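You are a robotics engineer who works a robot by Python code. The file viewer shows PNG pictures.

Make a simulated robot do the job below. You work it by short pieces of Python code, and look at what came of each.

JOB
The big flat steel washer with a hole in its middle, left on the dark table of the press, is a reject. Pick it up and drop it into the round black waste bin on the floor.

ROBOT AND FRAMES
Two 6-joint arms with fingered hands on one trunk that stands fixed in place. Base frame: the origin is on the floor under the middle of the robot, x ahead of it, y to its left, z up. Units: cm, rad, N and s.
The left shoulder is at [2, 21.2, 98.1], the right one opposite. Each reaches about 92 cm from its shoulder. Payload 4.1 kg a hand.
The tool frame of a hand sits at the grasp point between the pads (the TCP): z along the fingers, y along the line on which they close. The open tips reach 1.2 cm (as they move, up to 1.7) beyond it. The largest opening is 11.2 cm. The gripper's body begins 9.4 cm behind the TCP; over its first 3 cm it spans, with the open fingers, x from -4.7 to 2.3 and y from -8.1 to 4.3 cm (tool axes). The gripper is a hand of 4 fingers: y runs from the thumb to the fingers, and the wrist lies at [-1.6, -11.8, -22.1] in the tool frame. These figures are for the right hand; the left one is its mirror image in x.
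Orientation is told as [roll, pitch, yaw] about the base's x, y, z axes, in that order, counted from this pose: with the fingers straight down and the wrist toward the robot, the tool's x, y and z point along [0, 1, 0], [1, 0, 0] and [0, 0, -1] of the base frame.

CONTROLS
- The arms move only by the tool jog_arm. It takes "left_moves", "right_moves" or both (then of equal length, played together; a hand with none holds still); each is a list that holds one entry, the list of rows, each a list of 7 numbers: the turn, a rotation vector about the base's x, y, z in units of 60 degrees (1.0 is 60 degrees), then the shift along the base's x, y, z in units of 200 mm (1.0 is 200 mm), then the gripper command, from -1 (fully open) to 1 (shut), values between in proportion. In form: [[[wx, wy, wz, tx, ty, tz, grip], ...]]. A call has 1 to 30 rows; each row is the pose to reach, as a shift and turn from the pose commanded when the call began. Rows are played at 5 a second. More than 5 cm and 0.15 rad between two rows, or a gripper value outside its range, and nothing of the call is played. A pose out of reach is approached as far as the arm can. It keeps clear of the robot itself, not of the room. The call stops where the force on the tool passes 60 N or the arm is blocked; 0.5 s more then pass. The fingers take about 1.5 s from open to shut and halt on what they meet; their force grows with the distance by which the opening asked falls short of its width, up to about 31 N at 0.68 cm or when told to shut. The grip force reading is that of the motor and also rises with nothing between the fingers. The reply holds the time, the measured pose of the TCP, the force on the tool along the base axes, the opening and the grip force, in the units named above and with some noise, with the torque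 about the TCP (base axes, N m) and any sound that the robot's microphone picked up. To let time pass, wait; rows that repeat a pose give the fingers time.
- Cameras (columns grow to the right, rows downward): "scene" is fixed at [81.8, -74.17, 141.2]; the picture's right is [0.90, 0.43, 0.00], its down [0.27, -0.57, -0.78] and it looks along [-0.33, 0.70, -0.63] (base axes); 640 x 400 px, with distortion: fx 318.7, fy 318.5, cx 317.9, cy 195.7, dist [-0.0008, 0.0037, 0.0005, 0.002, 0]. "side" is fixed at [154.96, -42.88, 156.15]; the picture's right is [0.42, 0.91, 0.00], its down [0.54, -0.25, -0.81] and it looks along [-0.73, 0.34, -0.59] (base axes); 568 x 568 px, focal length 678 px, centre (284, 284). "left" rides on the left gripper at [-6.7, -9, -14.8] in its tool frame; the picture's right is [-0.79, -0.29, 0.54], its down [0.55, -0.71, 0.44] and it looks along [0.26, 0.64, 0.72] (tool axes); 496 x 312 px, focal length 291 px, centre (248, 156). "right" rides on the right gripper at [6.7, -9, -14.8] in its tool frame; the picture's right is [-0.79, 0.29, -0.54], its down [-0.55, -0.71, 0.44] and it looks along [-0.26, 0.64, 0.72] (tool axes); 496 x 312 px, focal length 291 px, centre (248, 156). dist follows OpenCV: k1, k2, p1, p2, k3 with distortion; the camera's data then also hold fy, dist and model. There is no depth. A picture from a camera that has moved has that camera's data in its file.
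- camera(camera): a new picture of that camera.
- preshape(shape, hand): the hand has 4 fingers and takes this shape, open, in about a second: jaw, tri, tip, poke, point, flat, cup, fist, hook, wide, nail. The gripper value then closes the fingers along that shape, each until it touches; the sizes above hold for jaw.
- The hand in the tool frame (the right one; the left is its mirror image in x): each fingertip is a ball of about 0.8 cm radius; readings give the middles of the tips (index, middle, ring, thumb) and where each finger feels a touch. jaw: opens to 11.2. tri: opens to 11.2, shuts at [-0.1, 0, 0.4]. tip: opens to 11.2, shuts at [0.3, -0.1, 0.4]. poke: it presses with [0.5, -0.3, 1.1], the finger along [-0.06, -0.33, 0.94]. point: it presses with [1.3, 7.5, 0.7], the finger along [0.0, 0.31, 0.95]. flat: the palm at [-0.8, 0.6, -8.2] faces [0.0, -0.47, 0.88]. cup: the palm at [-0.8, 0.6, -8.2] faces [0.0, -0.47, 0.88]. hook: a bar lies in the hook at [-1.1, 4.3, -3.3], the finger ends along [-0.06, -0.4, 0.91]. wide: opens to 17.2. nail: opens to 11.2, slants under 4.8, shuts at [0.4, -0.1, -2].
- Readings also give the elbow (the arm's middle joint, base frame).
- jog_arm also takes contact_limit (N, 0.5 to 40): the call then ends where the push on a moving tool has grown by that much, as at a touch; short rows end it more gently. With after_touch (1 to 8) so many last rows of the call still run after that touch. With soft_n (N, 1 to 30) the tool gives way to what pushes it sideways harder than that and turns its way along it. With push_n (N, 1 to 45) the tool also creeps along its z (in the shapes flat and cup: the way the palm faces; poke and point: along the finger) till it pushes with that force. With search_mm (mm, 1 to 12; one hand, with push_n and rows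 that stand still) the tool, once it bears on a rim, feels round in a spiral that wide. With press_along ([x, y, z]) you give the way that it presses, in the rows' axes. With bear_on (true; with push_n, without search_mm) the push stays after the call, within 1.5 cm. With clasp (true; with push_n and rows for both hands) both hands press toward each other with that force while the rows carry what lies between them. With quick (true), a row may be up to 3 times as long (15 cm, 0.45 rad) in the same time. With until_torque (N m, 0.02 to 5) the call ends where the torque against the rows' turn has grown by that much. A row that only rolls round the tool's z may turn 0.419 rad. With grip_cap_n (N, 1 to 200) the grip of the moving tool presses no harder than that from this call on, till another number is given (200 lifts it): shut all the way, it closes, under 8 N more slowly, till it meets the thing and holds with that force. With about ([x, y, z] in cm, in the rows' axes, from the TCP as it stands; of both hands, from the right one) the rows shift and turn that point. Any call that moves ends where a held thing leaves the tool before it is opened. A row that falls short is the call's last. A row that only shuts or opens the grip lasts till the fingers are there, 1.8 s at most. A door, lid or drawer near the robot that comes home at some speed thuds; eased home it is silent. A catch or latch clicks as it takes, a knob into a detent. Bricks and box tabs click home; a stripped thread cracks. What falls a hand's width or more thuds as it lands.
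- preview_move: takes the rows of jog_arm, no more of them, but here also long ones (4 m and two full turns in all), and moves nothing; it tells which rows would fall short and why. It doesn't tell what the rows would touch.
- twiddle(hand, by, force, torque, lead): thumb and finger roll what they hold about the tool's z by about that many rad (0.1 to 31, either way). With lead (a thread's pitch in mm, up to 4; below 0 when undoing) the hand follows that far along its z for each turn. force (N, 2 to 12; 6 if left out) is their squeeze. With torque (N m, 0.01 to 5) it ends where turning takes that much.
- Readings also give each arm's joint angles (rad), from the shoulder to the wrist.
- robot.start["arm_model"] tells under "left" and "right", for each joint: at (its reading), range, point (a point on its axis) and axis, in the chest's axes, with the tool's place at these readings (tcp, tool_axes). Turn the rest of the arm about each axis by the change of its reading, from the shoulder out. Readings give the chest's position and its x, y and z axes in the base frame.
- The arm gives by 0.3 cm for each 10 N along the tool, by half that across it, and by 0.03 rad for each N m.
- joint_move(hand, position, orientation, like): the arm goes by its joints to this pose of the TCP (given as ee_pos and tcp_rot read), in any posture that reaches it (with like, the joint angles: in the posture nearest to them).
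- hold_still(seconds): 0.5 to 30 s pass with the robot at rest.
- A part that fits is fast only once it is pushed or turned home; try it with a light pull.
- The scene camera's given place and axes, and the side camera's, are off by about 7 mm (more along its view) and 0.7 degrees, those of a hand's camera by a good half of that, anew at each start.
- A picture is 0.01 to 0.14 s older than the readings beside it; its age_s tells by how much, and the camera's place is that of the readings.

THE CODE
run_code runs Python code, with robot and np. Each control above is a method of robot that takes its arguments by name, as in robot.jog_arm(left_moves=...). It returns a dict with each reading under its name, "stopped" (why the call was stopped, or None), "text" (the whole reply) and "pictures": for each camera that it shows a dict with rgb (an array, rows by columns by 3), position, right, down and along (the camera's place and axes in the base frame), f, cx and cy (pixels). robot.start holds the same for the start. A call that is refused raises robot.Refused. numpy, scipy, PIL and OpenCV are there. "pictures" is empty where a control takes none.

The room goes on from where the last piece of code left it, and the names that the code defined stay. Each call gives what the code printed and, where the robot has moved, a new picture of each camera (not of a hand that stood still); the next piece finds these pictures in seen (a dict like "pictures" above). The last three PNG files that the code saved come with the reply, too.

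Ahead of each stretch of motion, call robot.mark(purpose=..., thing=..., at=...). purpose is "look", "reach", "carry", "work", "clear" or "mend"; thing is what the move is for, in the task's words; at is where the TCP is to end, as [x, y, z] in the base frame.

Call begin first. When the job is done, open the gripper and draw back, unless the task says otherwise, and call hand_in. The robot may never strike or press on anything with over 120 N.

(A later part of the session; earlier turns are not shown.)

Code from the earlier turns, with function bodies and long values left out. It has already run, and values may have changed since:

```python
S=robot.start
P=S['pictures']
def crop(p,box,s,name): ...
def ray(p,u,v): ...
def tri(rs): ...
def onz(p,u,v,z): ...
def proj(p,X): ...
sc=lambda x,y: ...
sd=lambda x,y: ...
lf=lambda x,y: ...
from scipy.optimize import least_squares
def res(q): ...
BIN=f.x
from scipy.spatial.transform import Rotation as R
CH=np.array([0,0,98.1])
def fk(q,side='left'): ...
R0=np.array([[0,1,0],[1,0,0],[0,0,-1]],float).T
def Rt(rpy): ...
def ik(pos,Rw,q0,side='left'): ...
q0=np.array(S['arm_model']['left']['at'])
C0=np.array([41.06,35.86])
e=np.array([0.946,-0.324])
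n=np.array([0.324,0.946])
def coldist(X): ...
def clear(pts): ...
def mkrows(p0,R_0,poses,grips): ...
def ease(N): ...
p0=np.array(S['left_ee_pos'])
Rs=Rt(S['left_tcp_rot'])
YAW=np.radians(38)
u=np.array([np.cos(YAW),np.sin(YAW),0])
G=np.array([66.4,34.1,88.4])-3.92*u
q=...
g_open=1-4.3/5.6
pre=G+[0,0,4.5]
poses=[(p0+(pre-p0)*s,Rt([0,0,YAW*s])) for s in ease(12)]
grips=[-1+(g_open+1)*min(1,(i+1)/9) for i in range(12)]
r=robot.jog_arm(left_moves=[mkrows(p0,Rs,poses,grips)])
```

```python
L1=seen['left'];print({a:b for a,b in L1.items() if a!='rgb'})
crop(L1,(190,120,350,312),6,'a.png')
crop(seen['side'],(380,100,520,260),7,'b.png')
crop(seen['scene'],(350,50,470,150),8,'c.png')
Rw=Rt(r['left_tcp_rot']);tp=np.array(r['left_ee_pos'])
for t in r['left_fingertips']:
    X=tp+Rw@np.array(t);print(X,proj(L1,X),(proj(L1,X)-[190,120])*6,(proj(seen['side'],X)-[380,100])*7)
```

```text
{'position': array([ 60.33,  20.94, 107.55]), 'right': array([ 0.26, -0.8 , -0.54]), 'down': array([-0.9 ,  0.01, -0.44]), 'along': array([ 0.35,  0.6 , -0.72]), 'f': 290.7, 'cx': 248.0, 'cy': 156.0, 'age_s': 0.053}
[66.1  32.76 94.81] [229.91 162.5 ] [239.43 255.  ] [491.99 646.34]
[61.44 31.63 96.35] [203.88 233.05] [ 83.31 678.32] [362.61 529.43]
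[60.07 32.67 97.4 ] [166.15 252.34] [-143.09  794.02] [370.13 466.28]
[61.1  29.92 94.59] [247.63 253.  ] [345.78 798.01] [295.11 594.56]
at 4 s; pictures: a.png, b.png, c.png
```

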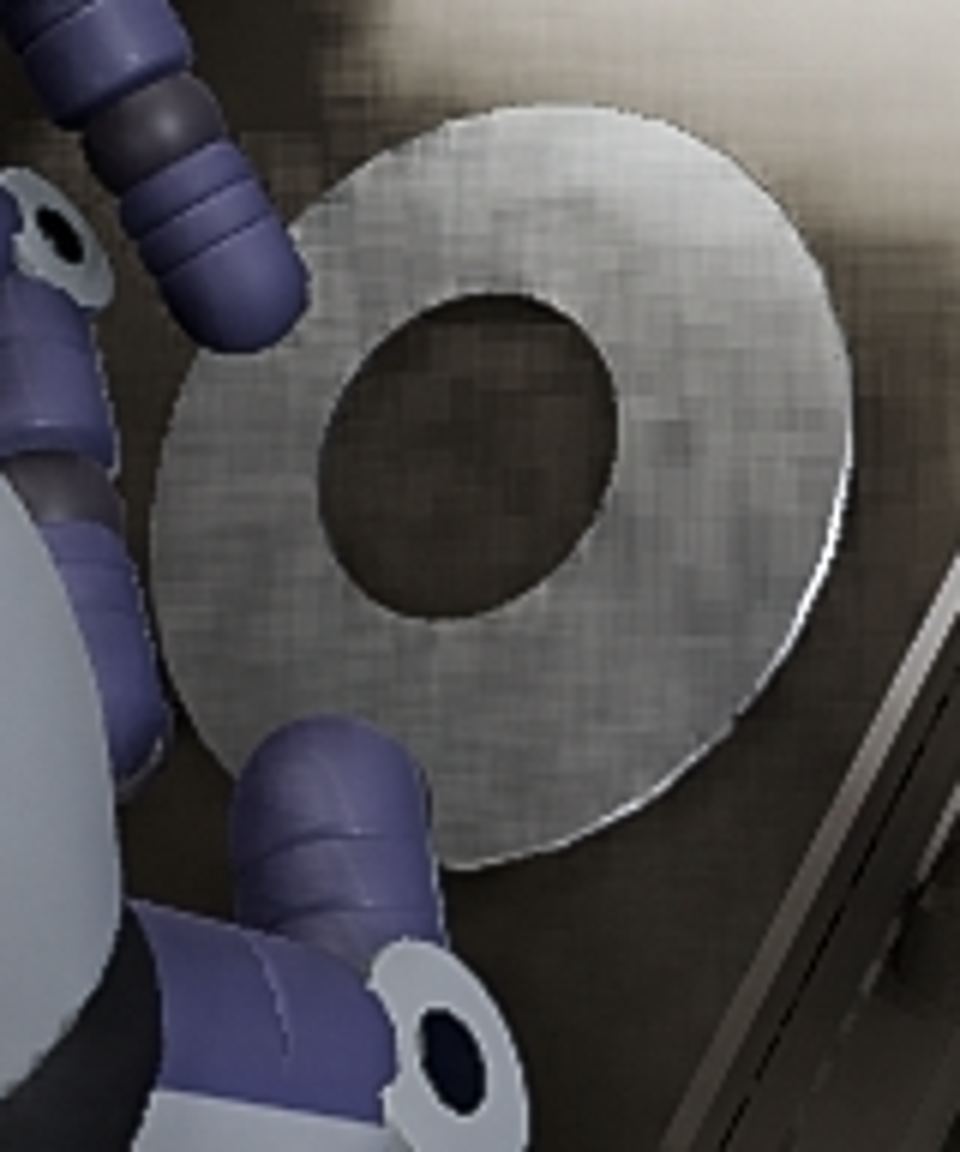

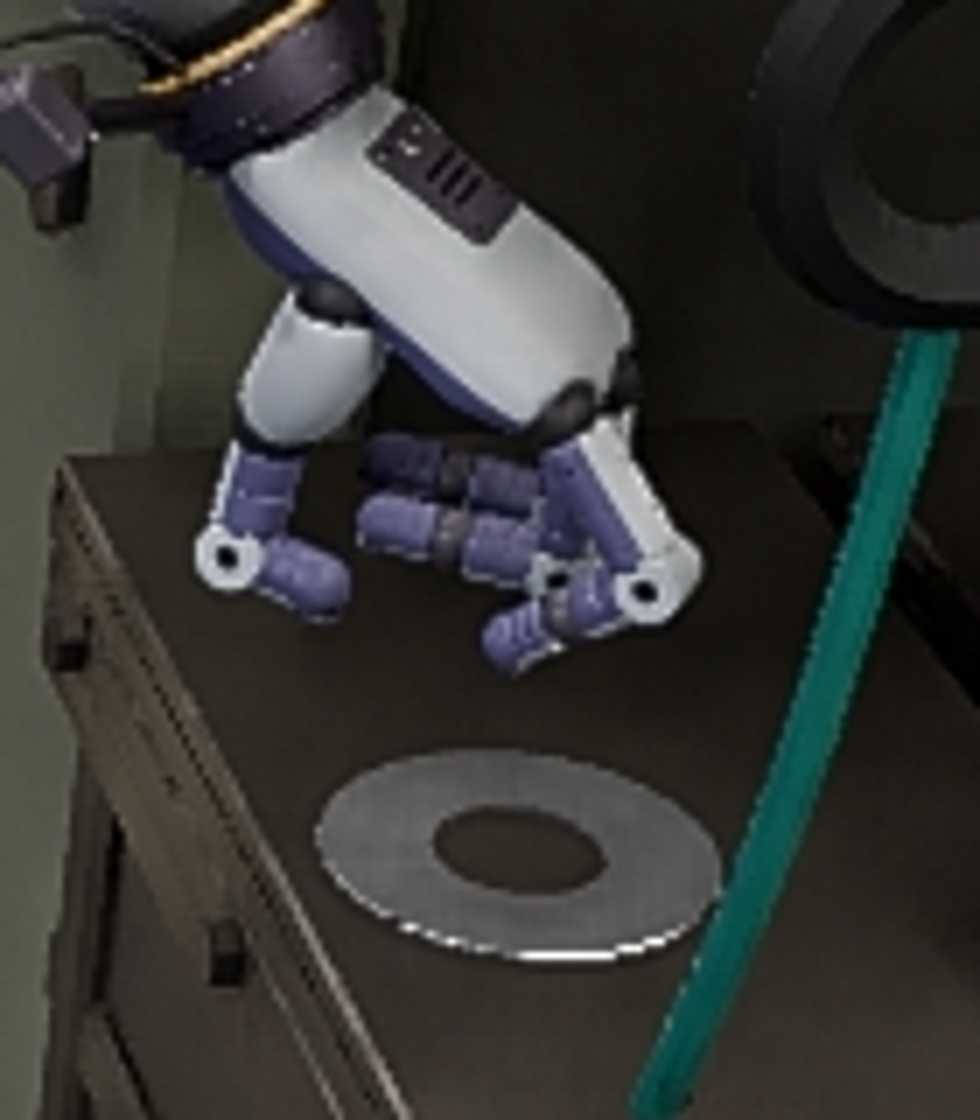

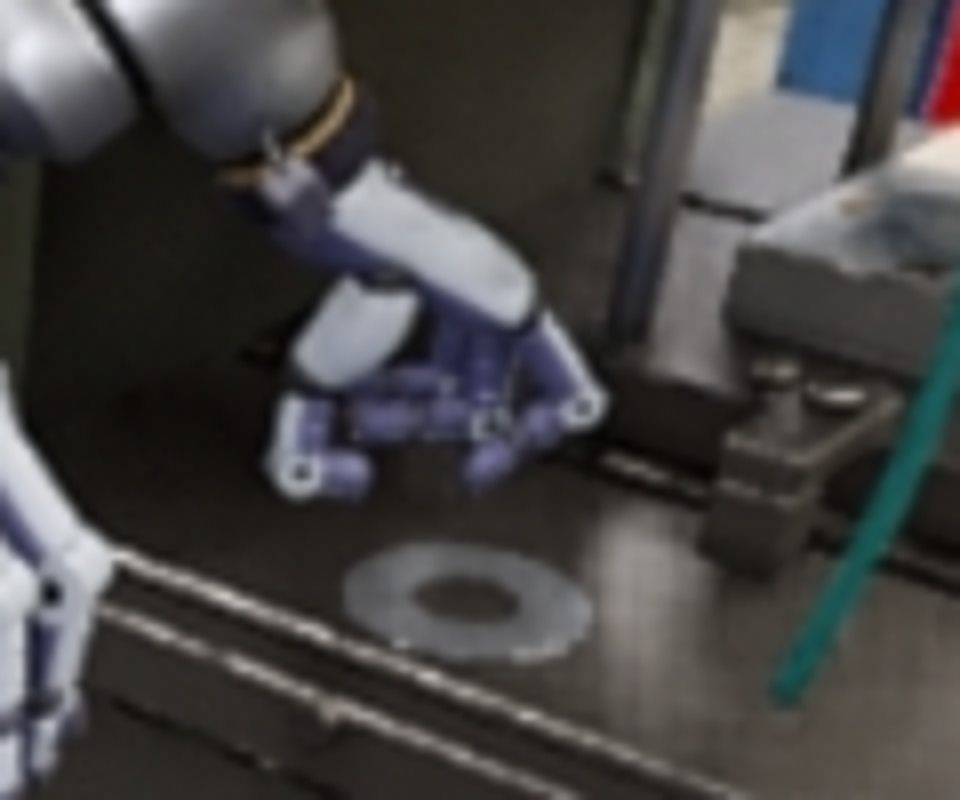

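```python
o1=[(190+x/6,120+y/6) for x,y in [(560,104),(680,130),(780,205),(840,320),(853,420),(830,550),(790,640),(735,715),(640,802),(540,850),(465,868),(200,740),(160,650),(150,540),(170,410),(340,180),(450,120)]]
i1=[(190+x/6,120+y/6) for x,y in [(495,292),(570,315),(612,380),(617,440),(595,520),(540,582),(440,620),(370,597),(327,535),(319,470),(345,385),(410,320)]]
o0=[(195+x/12,155+y/12) for x,y in [(440,103),(540,130),(620,200),(665,320),(672,400),(650,530),(590,655),(520,730),(420,810),(335,845),(65,415),(120,310),(200,210)]]
i0=[(195+x/12,155+y/12) for x,y in [(370,303),(440,335),(470,420),(450,520),(390,595),(300,633),(230,605),(195,520),(215,440),(280,350)]]
def fitring(views,z=None):
    def res(q):
        rr=[]
        zz=q[4] if z is None else z
        for p,o,i in views:
            for pts,rad in((o,q[2]),(i,q[3])):
                for a,b in pts:
                    X=onz(p,a,b,zz);rr.append(np.hypot(*(X[:2]-q[:2]))-rad)
        return rr
    f=least_squares(res,[66,34,5.5,2.3,88.4]);return f.x,np.std(f.fun)
print(fitring([(L1,o1,i1),(P['left'],o0,i0)]))
for z in (88.0,88.4,88.8):
    print(z,fitring([(L1,o1,i1)],z),fitring([(P['left'],o0,i0)],z))
# correct hand camera by tips
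tips=[tp+Rw@np.array(t) for t in r['left_fingertips']]
obs=[(190+240/6,120+283/6),(190+331/6,120+812/6)]
for X,ob in zip((tips[0],tips[3]),obs):
    o,d=ray(L1,*ob);Y=o+d*((X-o)@d);print('tip',X,'seen',Y,Y-X)
for X,ob in zip((tips[0],tips[3]),[(380+512/7,100+645/7),(380+321/7,100+590/7)]):
    o,d=ray(seen['side'],*ob);Y=o+d*((X-o)@d);print('side tip',X,'seen',Y,Y-X)
for X,ob in zip((tips[0],tips[3]),[(350+482/8,50+470/8),(350+350/8,50+476/8)]):
    o,d=ray(seen['scene'],*ob);Y=o+d*((X-o)@d);print('scene tip',X,'seen',Y,Y-X)
print(tri([ray(L1,190+468/6,120+452/6),ray(P['side'],*sd(422,457)),ray(P['scene'],*sc(411,390))]))
print('edge',[onz(L1,190+x/6,120+y/6,88.4) for x,y in[(955,565),(810,850),(665,1145)]])
```

```text
(array([66.18, 33.78,  5.38,  2.33, 88.36]), np.float64(0.05308012801672319))
88.0 (array([66.29, 34.04,  5.45,  2.37, 88.4 ]), np.float64(0.022073591416116166)) (array([66.48, 33.95,  5.48,  2.36, 88.4 ]), np.float64(0.04929348607032604))
88.4 (array([66.17, 33.78,  5.34,  2.32, 88.4 ]), np.float64(0.02162195783023761)) (array([66.17, 33.74,  5.42,  2.34, 88.4 ]), np.float64(0.04873476150762651))
88.8 (array([66.04, 33.51,  5.22,  2.27, 88.4 ]), np.float64(0.021170324245774547)) (array([65.85, 33.52,  5.36,  2.31, 88.4 ]), np.float64(0.04817603668389985))
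tip [66.1  32.76 94.81] seen [65.84 32.75 94.69] [-0.27 -0.01 -0.12]
tip [61.1  29.92 94.59] seen [60.96 30.   94.64] [-0.14  0.08  0.05]
side tip [66.1  32.76 94.81] seen [66.39 33.18 94.91] [0.29 0.42 0.1 ]
side tip [61.1  29.92 94.59] seen [61.44 30.5  94.77] [0.34 0.58 0.18]
scene tip [66.1  32.76 94.81] seen [66.05 33.   95.39] [-0.06  0.24  0.57]
scene tip [61.1  29.92 94.59] seen [61.06 30.22 95.29] [-0.04  0.3   0.7 ]
(array([66.4 , 34.25, 88.39]), [0.52, 0.33, 0.38])
edge [array([65.35, 27.07, 88.4 ]), array([62.07, 28.18, 88.4 ]), array([58.86, 29.21, 88.4 ])]
at 4 s; pictures: none, as the robot has not moved
```

```python
Wc=np.array([66.42,33.82])
pd=(tips[0]-tips[3]);pd[2]=0;pd/=np.linalg.norm(pd)
mid=(tips[0]+tips[3])/2
tgt_mid=np.r_[Wc-3.86*pd[:2],88.7+0.87]
dR=R.from_rotvec(np.array([-pd[1],pd[0],0])*0.025).as_matrix()
shift=(tgt_mid-dR@(mid-tp))-tp
print(pd,mid,tgt_mid,shift)
robot.mark(purpose="reach",thing="big flat steel washer",at=[float(x) for x in tp+shift])
rows=[]
for s,sl in zip((0.2,0.5,0.78,0.94,1.0),(0.4,0.8,1,1,1)):
    w=np.array([-pd[1],pd[0],0])*0.025*sl/np.radians(60)
    rows.append([*map(float,w),float(shift[0]*sl/20),float(shift[1]*sl/20),float(shift[2]*s/20),g_open])
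def brief(r):
    print('\n'.join(l for l in r['text'].split('\n') if not l.startswith(('right','chest'))));print('stopped',r['stopped'])
r=robot.jog_arm(left_moves=[rows]);brief(r)
r=robot.jog_arm(left_moves=[[[0,0,0,0,0,0,g_open]]*4],push_n=3);brief(r)
```

```text
[0.87 0.49 0.  ] [63.6  31.34 94.7 ] [63.06 31.91 89.57] [-0.58  0.55 -5.13]
time_s: 5.3
left_ee_pos: [62.7, 32.22, 87.67]
left_tcp_rot: [0.004, 0.023, 0.665]
left_ft_force: [-0.6, 0.0, 0.1]
left_moment: [-0.02, 0.01, 0.0]
left_width: 4.25
left_grasp_force: 0.1
left_shape: nail
left_fingertips: [[-0.91, 2.8, -1.98], [1.04, -1.59, -3.52], [2.7, -2.04, -4.57], [-0.11, -2.9, -1.76]]
left_joint angles: [0.002, 0.637, 0.0, 1.791, -1.454, 0.674, 1.77]
left_elbow: [27.13, 31.03, 123.8]
left joints allow a turn about the tool's z of: [0.524, -1.396]
stopped None
time_s: 6.4
left_ee_pos: [62.87, 32.25, 87.09]
left_tcp_rot: [0.005, 0.02, 0.665]
left_ft_force: [0.0, 0.0, -0.4]
left_mean force: [0.14, -0.01, 0.11]
left_moment: [-0.01, 0.01, 0.04]
left_width: 4.25
left_grasp_force: 0.0
left_shape: nail
left_fingertips: [[-0.91, 2.8, -1.98], [1.04, -1.59, -3.52], [2.7, -2.04, -4.57], [-0.11, -2.9, -1.76]]
left_joint angles: [0.009, 0.642, 0.0, 1.796, -1.475, 0.668, 1.789]
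left_elbow: [27.27, 30.86, 123.76]
left joints allow a turn about the tool's z of: [0.524, -1.396]
stopped None
at 6 s; pictures: scene, left, side
```

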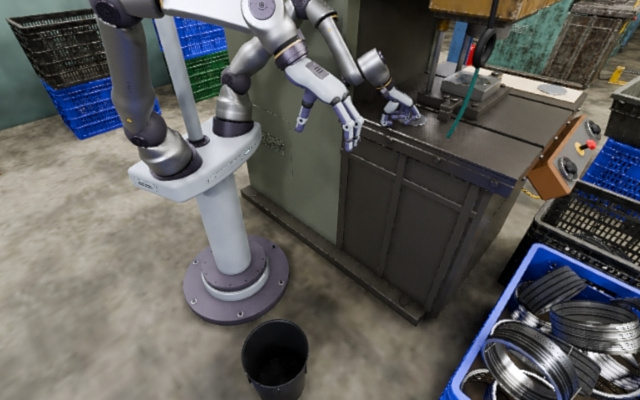

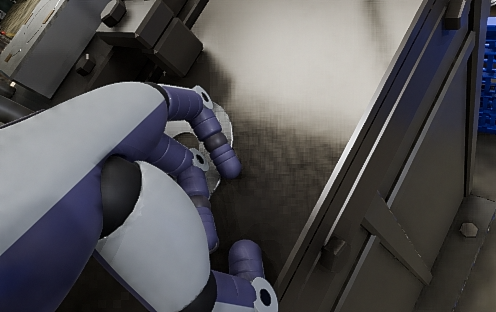

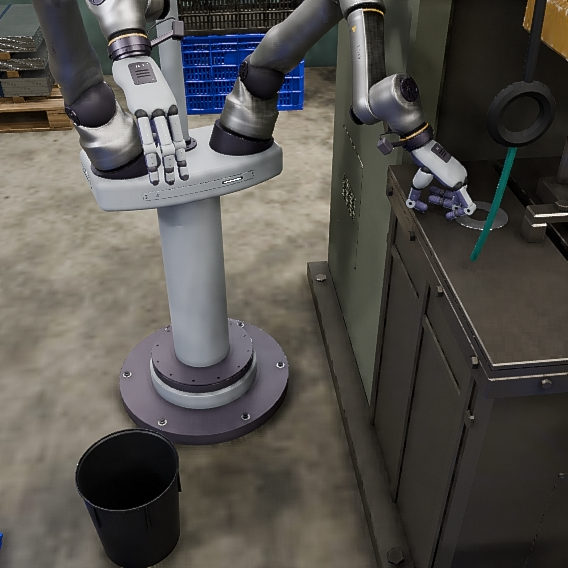

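```python
L2=seen['left'];SD2=seen['side'];SC2=seen['scene']
print(r['text'])
crop(L2,(130,70,330,312),5,'a.png')
crop(SD2,(390,140,540,260),8,'b.png')
crop(SC2,(360,70,470,150),10,'c.png')
Rw=Rt(r['left_tcp_rot']);tp=np.array(r['left_ee_pos'])
for t in r['left_fingertips']:
    X=tp+Rw@np.array(t);print(X)
```

```text
time_s: 6.4
left_ee_pos: [62.87, 32.25, 87.09]
left_tcp_rot: [0.005, 0.02, 0.665]
left_ft_force: [0.0, 0.0, -0.4]
left_mean force: [0.14, -0.01, 0.11]
left_moment: [-0.01, 0.01, 0.04]
left_width: 4.25
left_grasp_force: 0.0
left_shape: nail
left_fingertips: [[-0.91, 2.8, -1.98], [1.04, -1.59, -3.52], [2.7, -2.04, -4.57], [-0.11, -2.9, -1.76]]
left_joint angles: [0.009, 0.642, 0.0, 1.796, -1.475, 0.668, 1.789]
left_elbow: [27.27, 30.86, 123.76]
right_ee_pos: [58.0, -19.5, 108.69]
right_tcp_rot: [0.001, 0.0, 0.0]
right_ft_force: [1.0, 0.0, 0.3]
right_mean force: [0.13, -0.17, 0.01]
right_moment: [-0.03, -0.02, -0.06]
right_width: 11.15
right_grasp_force: 0.0
right_shape: jaw
right_fingertips: [[1.21, 6.34, 0.42], [-1.1, 6.34, 0.34], [-3.41, 6.38, -0.03], [-0.01, -6.38, 0.24]]
right_joint angles: [-0.354, 0.358, 0.0, 1.58, -0.719, 0.785, 0.649]
right_elbow: [17.36, -27.31, 131.43]
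left joints allow a turn about the tool's z of: [0.524, -1.396]
chest position: [0.09, -0.05, 98.14]
chest axes: [[1.0, 0.0, 0.0], [0.0, 1.0, 0.0], [0.0, 0.0, 1.0]]
[65.67 33.28 89.01]
[61.04 32.12 90.65]
[59.69 33.15 91.71]
[60.69 30.39 88.91]
at 6 s; pictures: a.png, b.png, c.png
```

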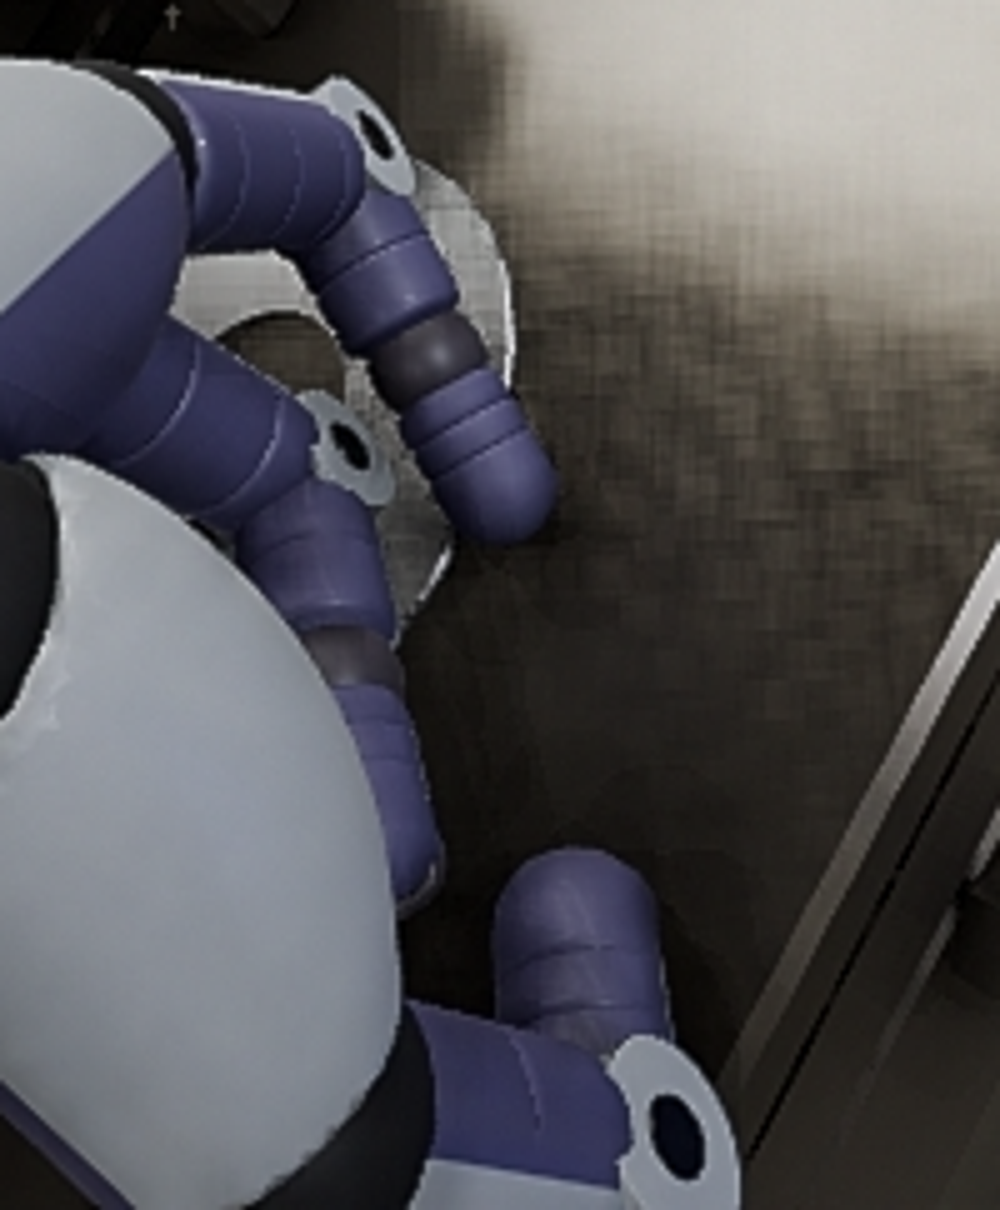

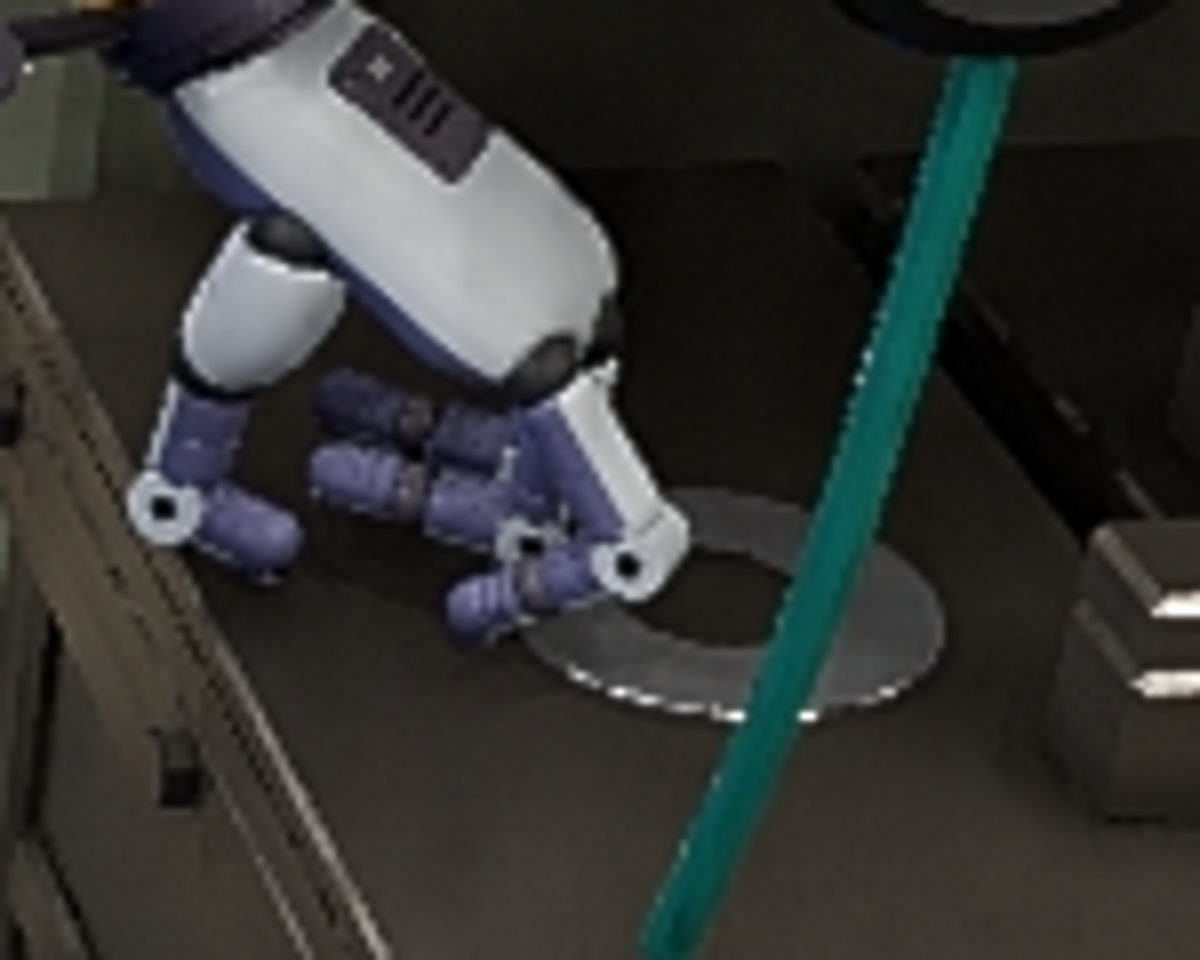

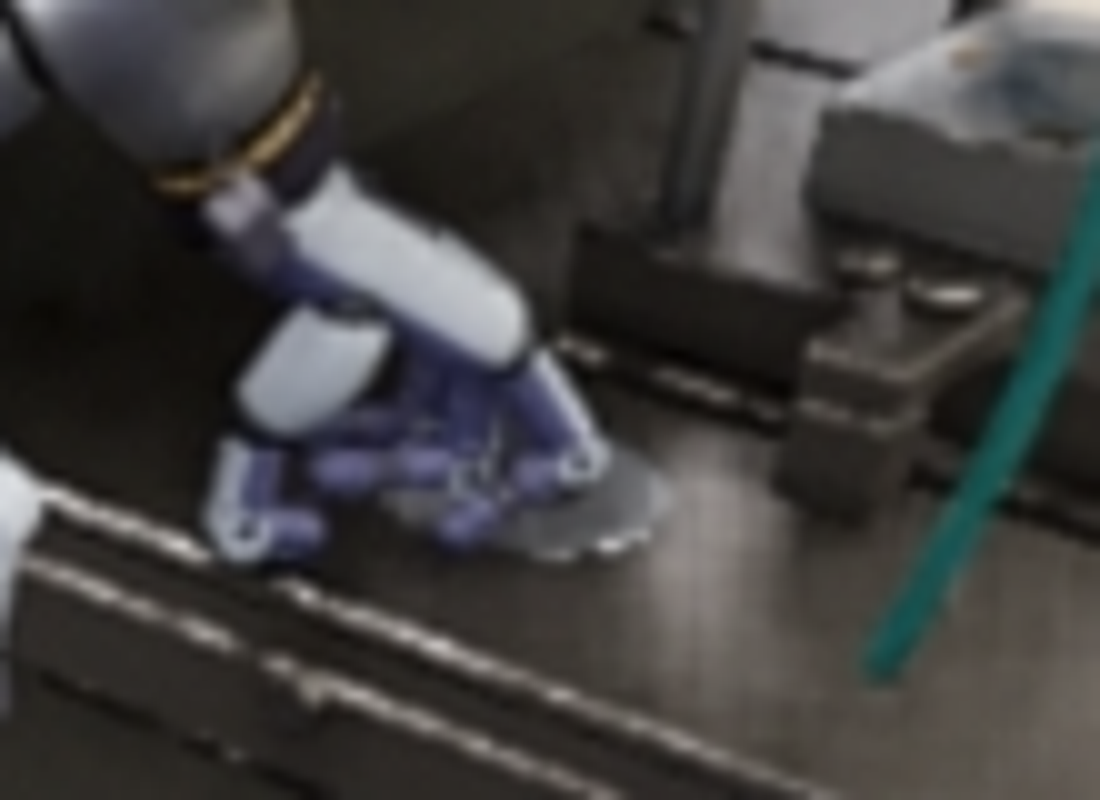

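```python
o2=[(130+x/5,70+y/5) for x,y in [(415,158),(460,190),(495,240),(512,300),(513,370),(452,552),(425,600),(400,640)]]
i2=[(130+x/5,70+y/5) for x,y in [(218,338),(250,318),(290,311),(325,322),(345,360),(346,390)]]
os2=[(390+x/8,140+y/8) for x,y in [(680,487),(750,493),(810,510),(885,547),(930,590),(945,630),(925,670),(880,700),(810,719),(735,719),(660,708),(600,688),(550,660),(525,632)]]
is2=[(390+x/8,140+y/8) for x,y in [(700,550),(750,557),(790,576),(765,645),(710,646),(660,630),(635,610)]]
os0=[(415+x/14,195+y/14) for x,y in [(500,166),(700,203),(860,285),(950,400),(880,530),(740,585),(600,590),(410,562),(230,475),(140,345),(200,235),(330,183)]]
is0=[(415+x/14,195+y/14) for x,y in [(520,281),(650,310),(725,390),(680,445),(580,462),(450,435),(378,355),(420,302)]]
for z in (88.2,88.35,88.5):
    print(z,'hand',fitring([(L2,o2,i2)],z),'side',fitring([(SD2,os2,is2)],z),'side0',fitring([(P['side'],os0,is0)],z))
a=robot.camera(camera='side')['pictures']['side']
print(np.abs(a['rgb'][195:235,450:515].astype(int)-SD2['rgb'][195:235,450:515]).mean())
crop(a,(390,140,540,260),8,'b.png')
```

```text
88.2 hand (array([66.11, 39.73,  5.41,  2.39, 88.4 ]), np.float64(0.030321276553864268)) side (array([66.46, 40.63,  5.52,  2.32, 88.4 ]), np.float64(0.11061387322600319)) side0 (array([66.45, 34.55,  5.57,  2.38, 88.4 ]), np.float64(0.07619338501488171))
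88.35 hand (array([66.04, 39.53,  5.35,  2.36, 88.4 ]), np.float64(0.029990979434063328)) side (array([66.66, 40.45,  5.51,  2.32, 88.4 ]), np.float64(0.11036969249577236)) side0 (array([66.65, 34.38,  5.56,  2.38, 88.4 ]), np.float64(0.07602518771937812))
88.5 hand (array([65.98, 39.33,  5.29,  2.34, 88.4 ]), np.float64(0.029660682723856215)) side (array([66.85, 40.27,  5.5 ,  2.31, 88.4 ]), np.float64(0.11012551185228202)) side0 (array([66.84, 34.2 ,  5.55,  2.37, 88.4 ]), np.float64(0.07585699040633749))
0.7932051282051282
at 6 s; pictures: b.png
```

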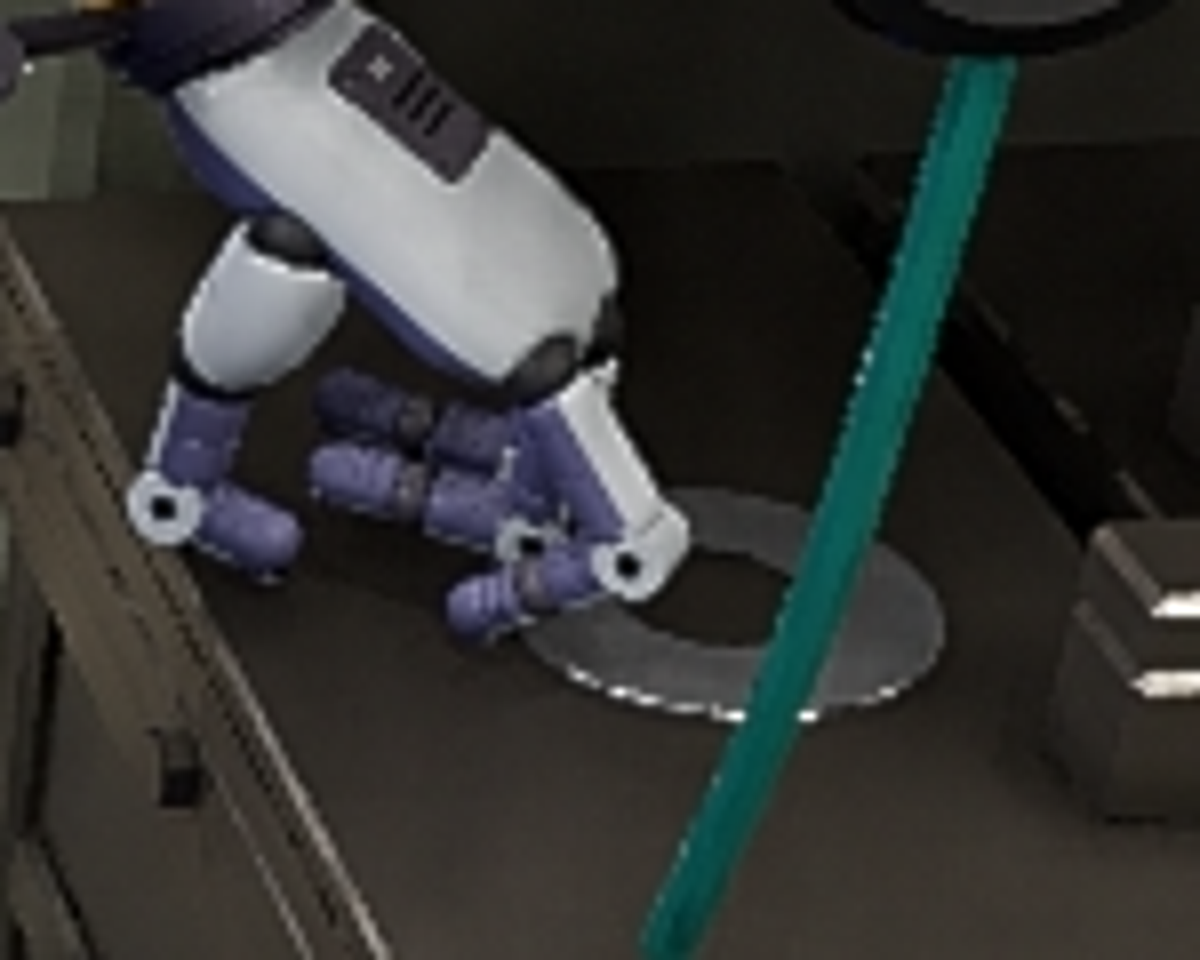

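```python
Wc=np.array([66.38,39.9])
qn=np.array(r['left_joint angles']);print('now',clear(fk(qn)[2]))
tl=np.array(r['left_fingertips']);tmid=(tl[0]+tl[3])/2;tdir=tl[0]-tl[3]
def grasp_pose(yaw,zmid,tilt=0.025,Wc=Wc,rad=3.86):
    Rw=Rt([0,0,yaw]);d=Rw@tdir;d[2]=0;d/=np.linalg.norm(d)
    Rw=R.from_rotvec(np.array([-d[1],d[0],0])*tilt).as_matrix()@Rw
    return np.r_[Wc-rad*d[:2],zmid]-Rw@tmid,Rw
for yaw in (45,55,60,65,70,75):
    p,Rg=grasp_pose(np.radians(yaw),88.8)
    q,err=ik(p,Rg,qn);print(yaw,p,round(err,2),q,clear(fk(q)[2]),'knuckle',p+Rg@[-1,8,-4],'cam',p+Rg@[-6.7,-9,-14.8])
print('die base',[onz(SC2,360+x/10,70+y/10,88.4) for x,y in [(570,320),(780,400)]],'slot',[onz(SC2,360+x/10,70+y/10,88.4) for x,y in [(580,350),(760,412)]],'clamp',[onz(SC2,360+x/10,70+y/10,88.4) for x,y in [(775,485),(860,520)]])
```

```text
now [ 9.2   7.81  7.25 15.06]
45 [62.94 37.94 86.93] 0.0 [ 0.09  0.65  0.    1.72 -1.42  0.69  1.75] [ 7.48  5.22  4.12 13.65] knuckle [69.38 42.95 90.73] cam [ 61.61  27.07 101.93]
55 [63.33 37.38 86.93] 0.0 [ 0.04  0.7   0.    1.64 -1.33  0.83  1.84] [ 8.5   6.5   5.93 16.03] knuckle [68.8  43.43 90.73] cam [ 63.91  26.43 101.93]
60 [63.56 37.12 86.93] 0.0 [ 0.02  0.73  0.    1.6  -1.28  0.9   1.88] [ 9.01  7.1   6.79 17.31] knuckle [68.48 43.62 90.73] cam [ 65.09  26.27 101.93]
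65 [63.81 36.88 86.93] 0.0 [-0.    0.76  0.    1.54 -1.23  0.97  1.92] [ 9.51  7.71  7.62 18.61] knuckle [68.15 43.79 90.73] cam [ 66.28  26.21 101.93]
70 [64.08 36.67 86.93] 0.0 [-0.02  0.8   0.    1.48 -1.19  1.04  1.95] [10.    8.41  8.43 19.77] knuckle [67.81 43.93 90.73] cam [ 67.48  26.25 101.93]
75 [64.37 36.48 86.93] 0.0 [-0.03  0.84  0.    1.4  -1.14  1.11  1.97] [10.48  9.1   9.21 20.75] knuckle [67.45 44.04 90.73] cam [ 68.66  26.4  101.93]
die base [array([64.66, 57.14, 88.4 ]), array([73.72, 52.79, 88.4 ])] slot [array([65.65, 54.28, 88.4 ]), array([73.2 , 51.32, 88.4 ])] clamp [array([74.79, 44.97, 88.4 ]), array([78.07, 43.31, 88.4 ])]
at 6 s; pictures: none, as the robot has not moved
```

```python
from scipy.spatial.transform import Slerp
def cur(r): return np.array(r['left_ee_pos']),Rt(r['left_tcp_rot'])
pc,Rc=cur(r)
pg,Rg=grasp_pose(np.radians(68),89.3)
sl=Slerp([0,1],R.from_matrix([Rc,Rg]))
ss=[0.0,0.08,0.28,0.53,0.78,0.94,1,1]
hz=[0.9,1.7,2.1,2.2,2.0,1.4,0.5,0]
poses=[(pc+(pg-pc)*s+[0,0,h],sl(s).as_matrix()) for s,h in zip(ss,hz)]
robot.mark(purpose="mend",thing="big flat steel washer",at=[float(x) for x in pg])
r=robot.jog_arm(left_moves=[mkrows(pc,Rc,poses,[g_open]*len(poses))]);brief(r)
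def show(r):
    L=robot.camera(camera='left')['pictures']['left'];SD=robot.camera(camera='side')['pictures']['side'];SC=robot.camera(camera='scene')['pictures']['scene']
    crop(L,(130,70,350,312),5,'a.png');crop(SD,(390,140,540,260),8,'b.png');crop(SC,(360,70,470,150),10,'c.png')
    p,Rw=cur(r)
    print('tips',[p+Rw@np.array(t) for t in r['left_fingertips']])
    return L,SD,SC
L3,SD3,SC3=show(r)
```

```text
time_s: 8.4
left_ee_pos: [64.06, 36.73, 87.44]
left_tcp_rot: [0.0, 0.031, 1.185]
left_ft_force: [-0.2, 0.0, -0.4]
left_moment: [-0.03, -0.01, -0.01]
left_width: 4.25
left_grasp_force: 0.1
left_shape: nail
left_fingertips: [[-0.91, 2.8, -1.98], [1.04, -1.59, -3.52], [2.7, -2.04, -4.57], [-0.11, -2.9, -1.76]]
left_joint angles: [-0.017, 0.773, 0.0, 1.497, -1.189, 1.007, 1.916]
left_elbow: [30.42, 28.69, 120.79]
left joints allow a turn about the tool's z of: [0.873, -0.698]
stopped None
tips [array([65.98, 39.04, 89.33]), array([62.54, 35.75, 91.01]), array([60.84, 35.99, 92.07]), array([63.09, 34.05, 89.29])]
at 8 s; pictures: scene, left, side, a.png, b.png, c.png
```

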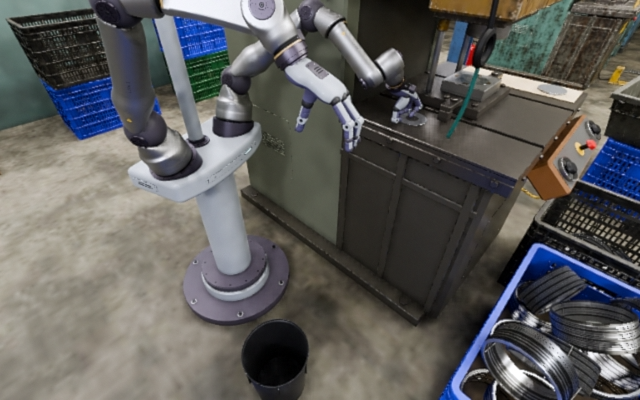

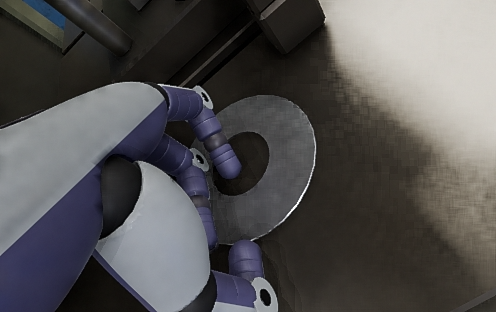

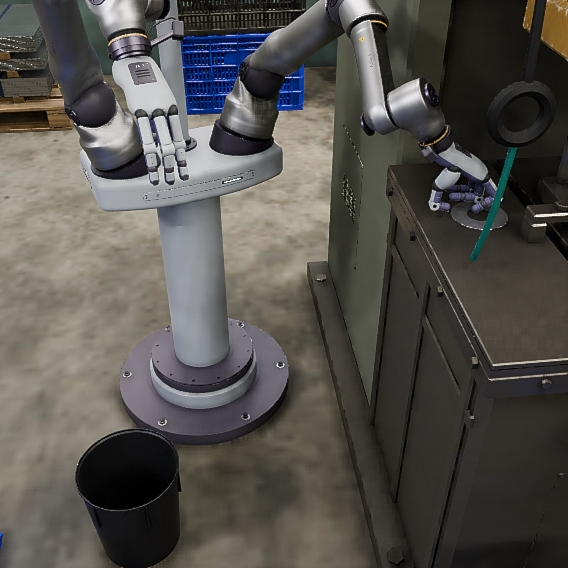

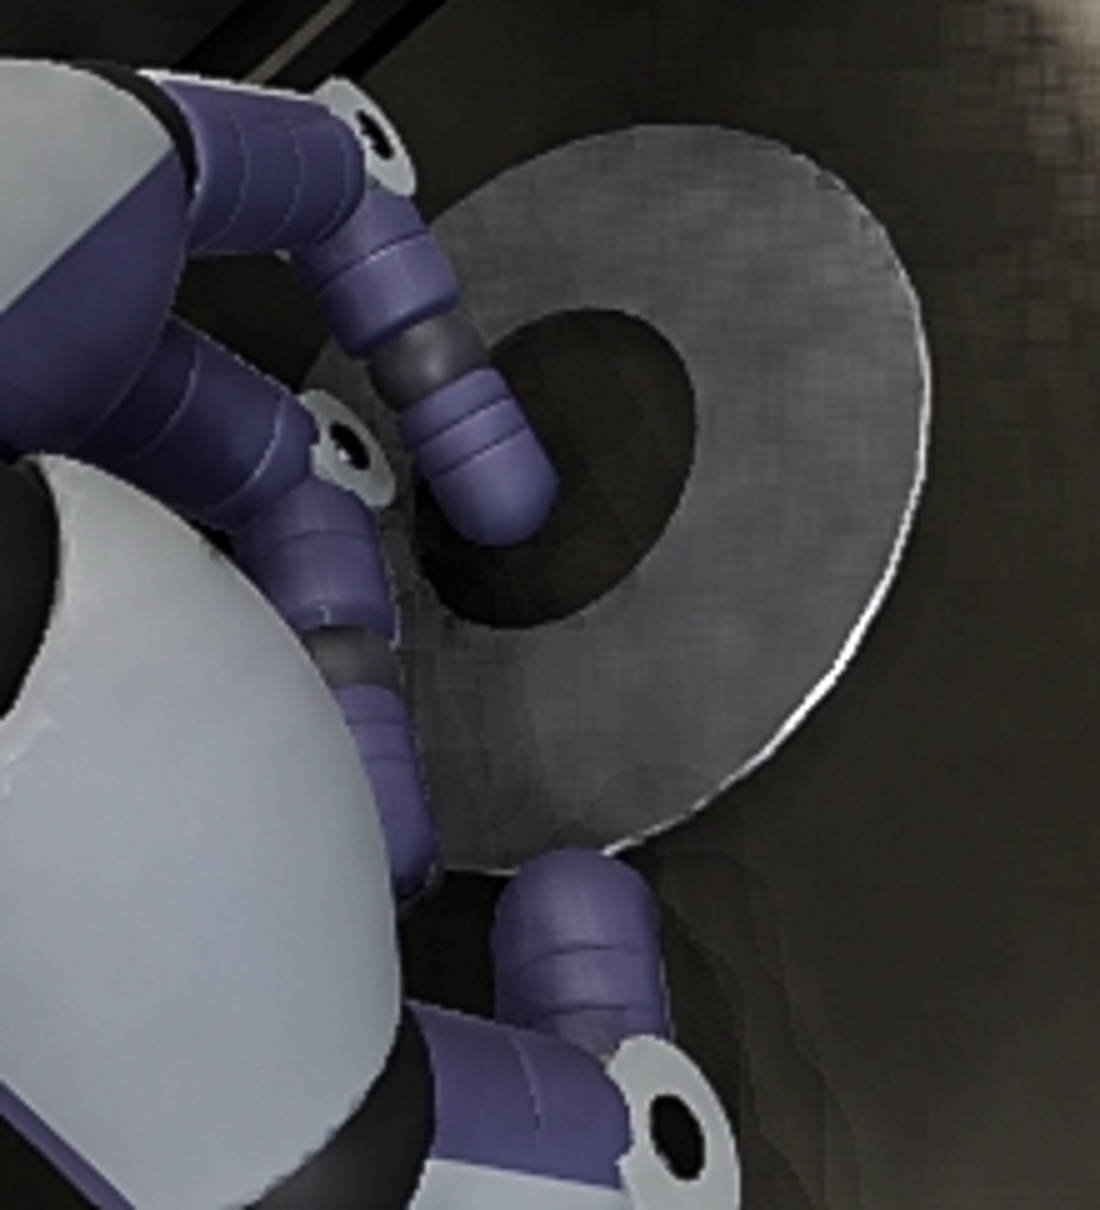

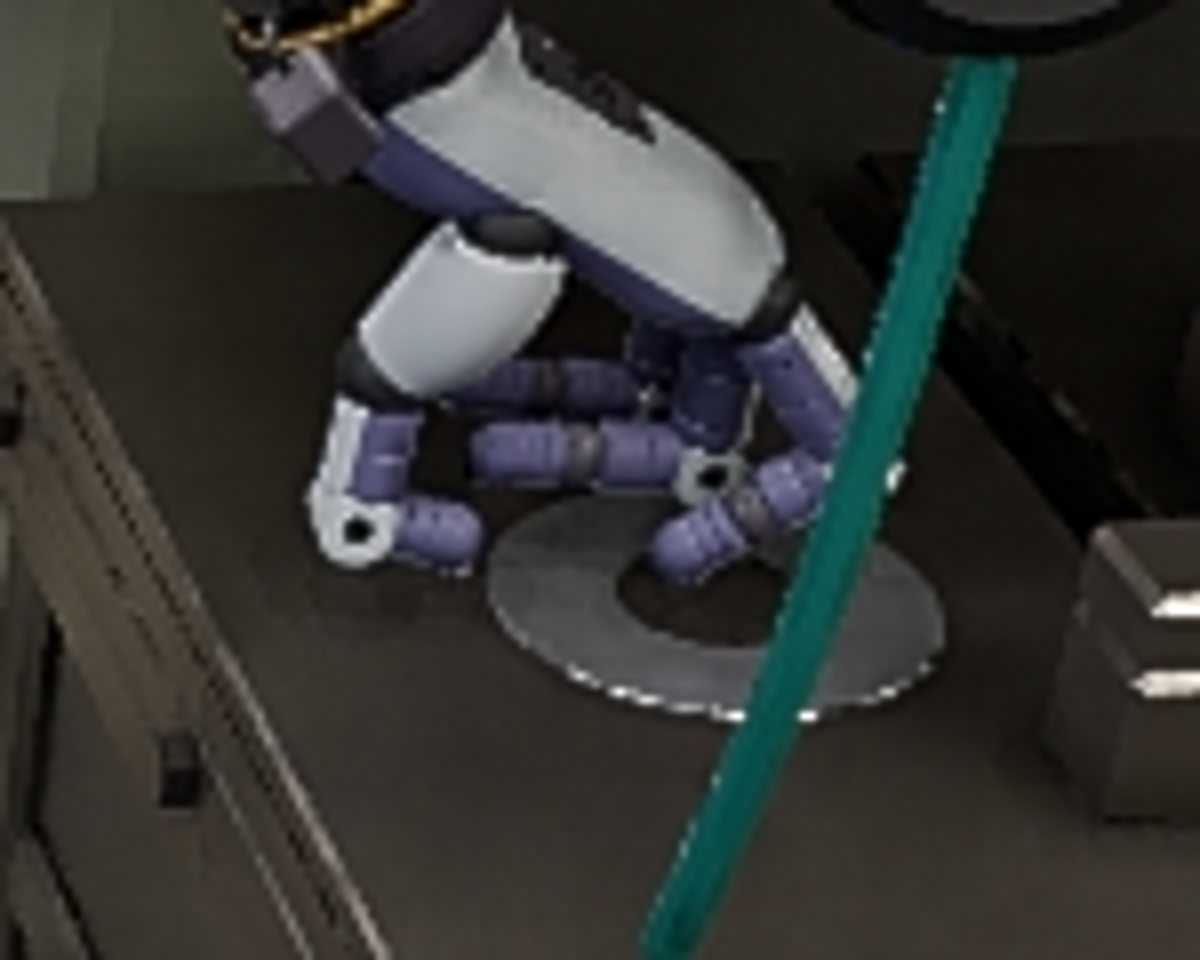

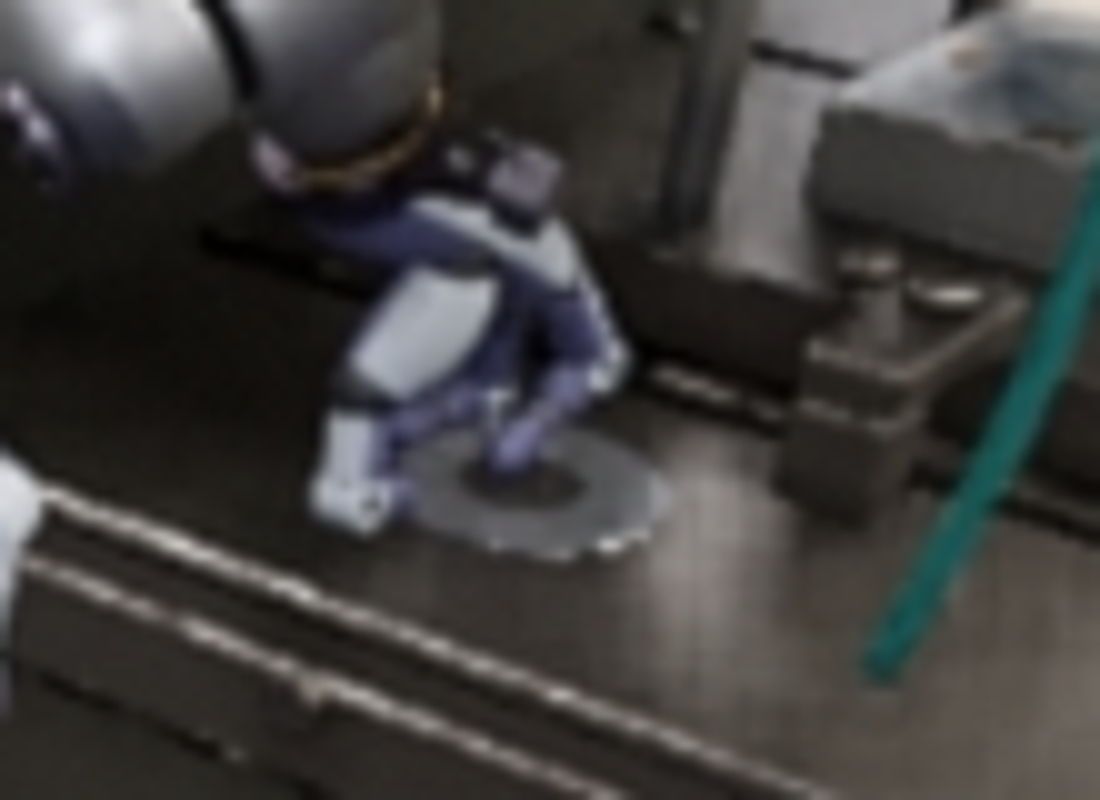

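```python
robot.mark(purpose="reach",thing="big flat steel washer",at=[64.06,36.73,86.7])
r=robot.jog_arm(left_moves=[[[0,0,0,0,0,0,g_open]]*9],push_n=3);brief(r)
L4,SD4,SC4=show(r)
```

```text
time_s: 10.4
left_ee_pos: [63.84, 36.59, 86.95]
left_tcp_rot: [-0.003, 0.03, 1.182]
left_ft_force: [-1.1, -0.7, 3.7]
left_mean force: [0.01, 0.09, 1.6]
left_moment: [0.03, -0.05, -0.02]
left_width: 4.28
left_grasp_force: 0.1
left_shape: nail
left_fingertips: [[-0.92, 2.81, -2.04], [1.04, -1.59, -3.52], [2.7, -2.04, -4.57], [-0.11, -2.9, -1.76]]
left_touch: [[-1.36, 2.62, -1.09], -, -, [0.43, -2.69, -0.85]]
left_joint angles: [-0.012, 0.777, 0.0, 1.51, -1.203, 0.998, 1.936]
left_elbow: [30.76, 28.85, 120.8]
left joints allow a turn about the tool's z of: [0.873, -0.698]
stopped None
tips [array([65.77, 38.9 , 88.91]), array([62.31, 35.62, 90.51]), array([60.61, 35.86, 91.57]), array([62.86, 33.92, 88.8 ])]
at 10 s; pictures: scene, left, side, a.png, b.png, c.png
```

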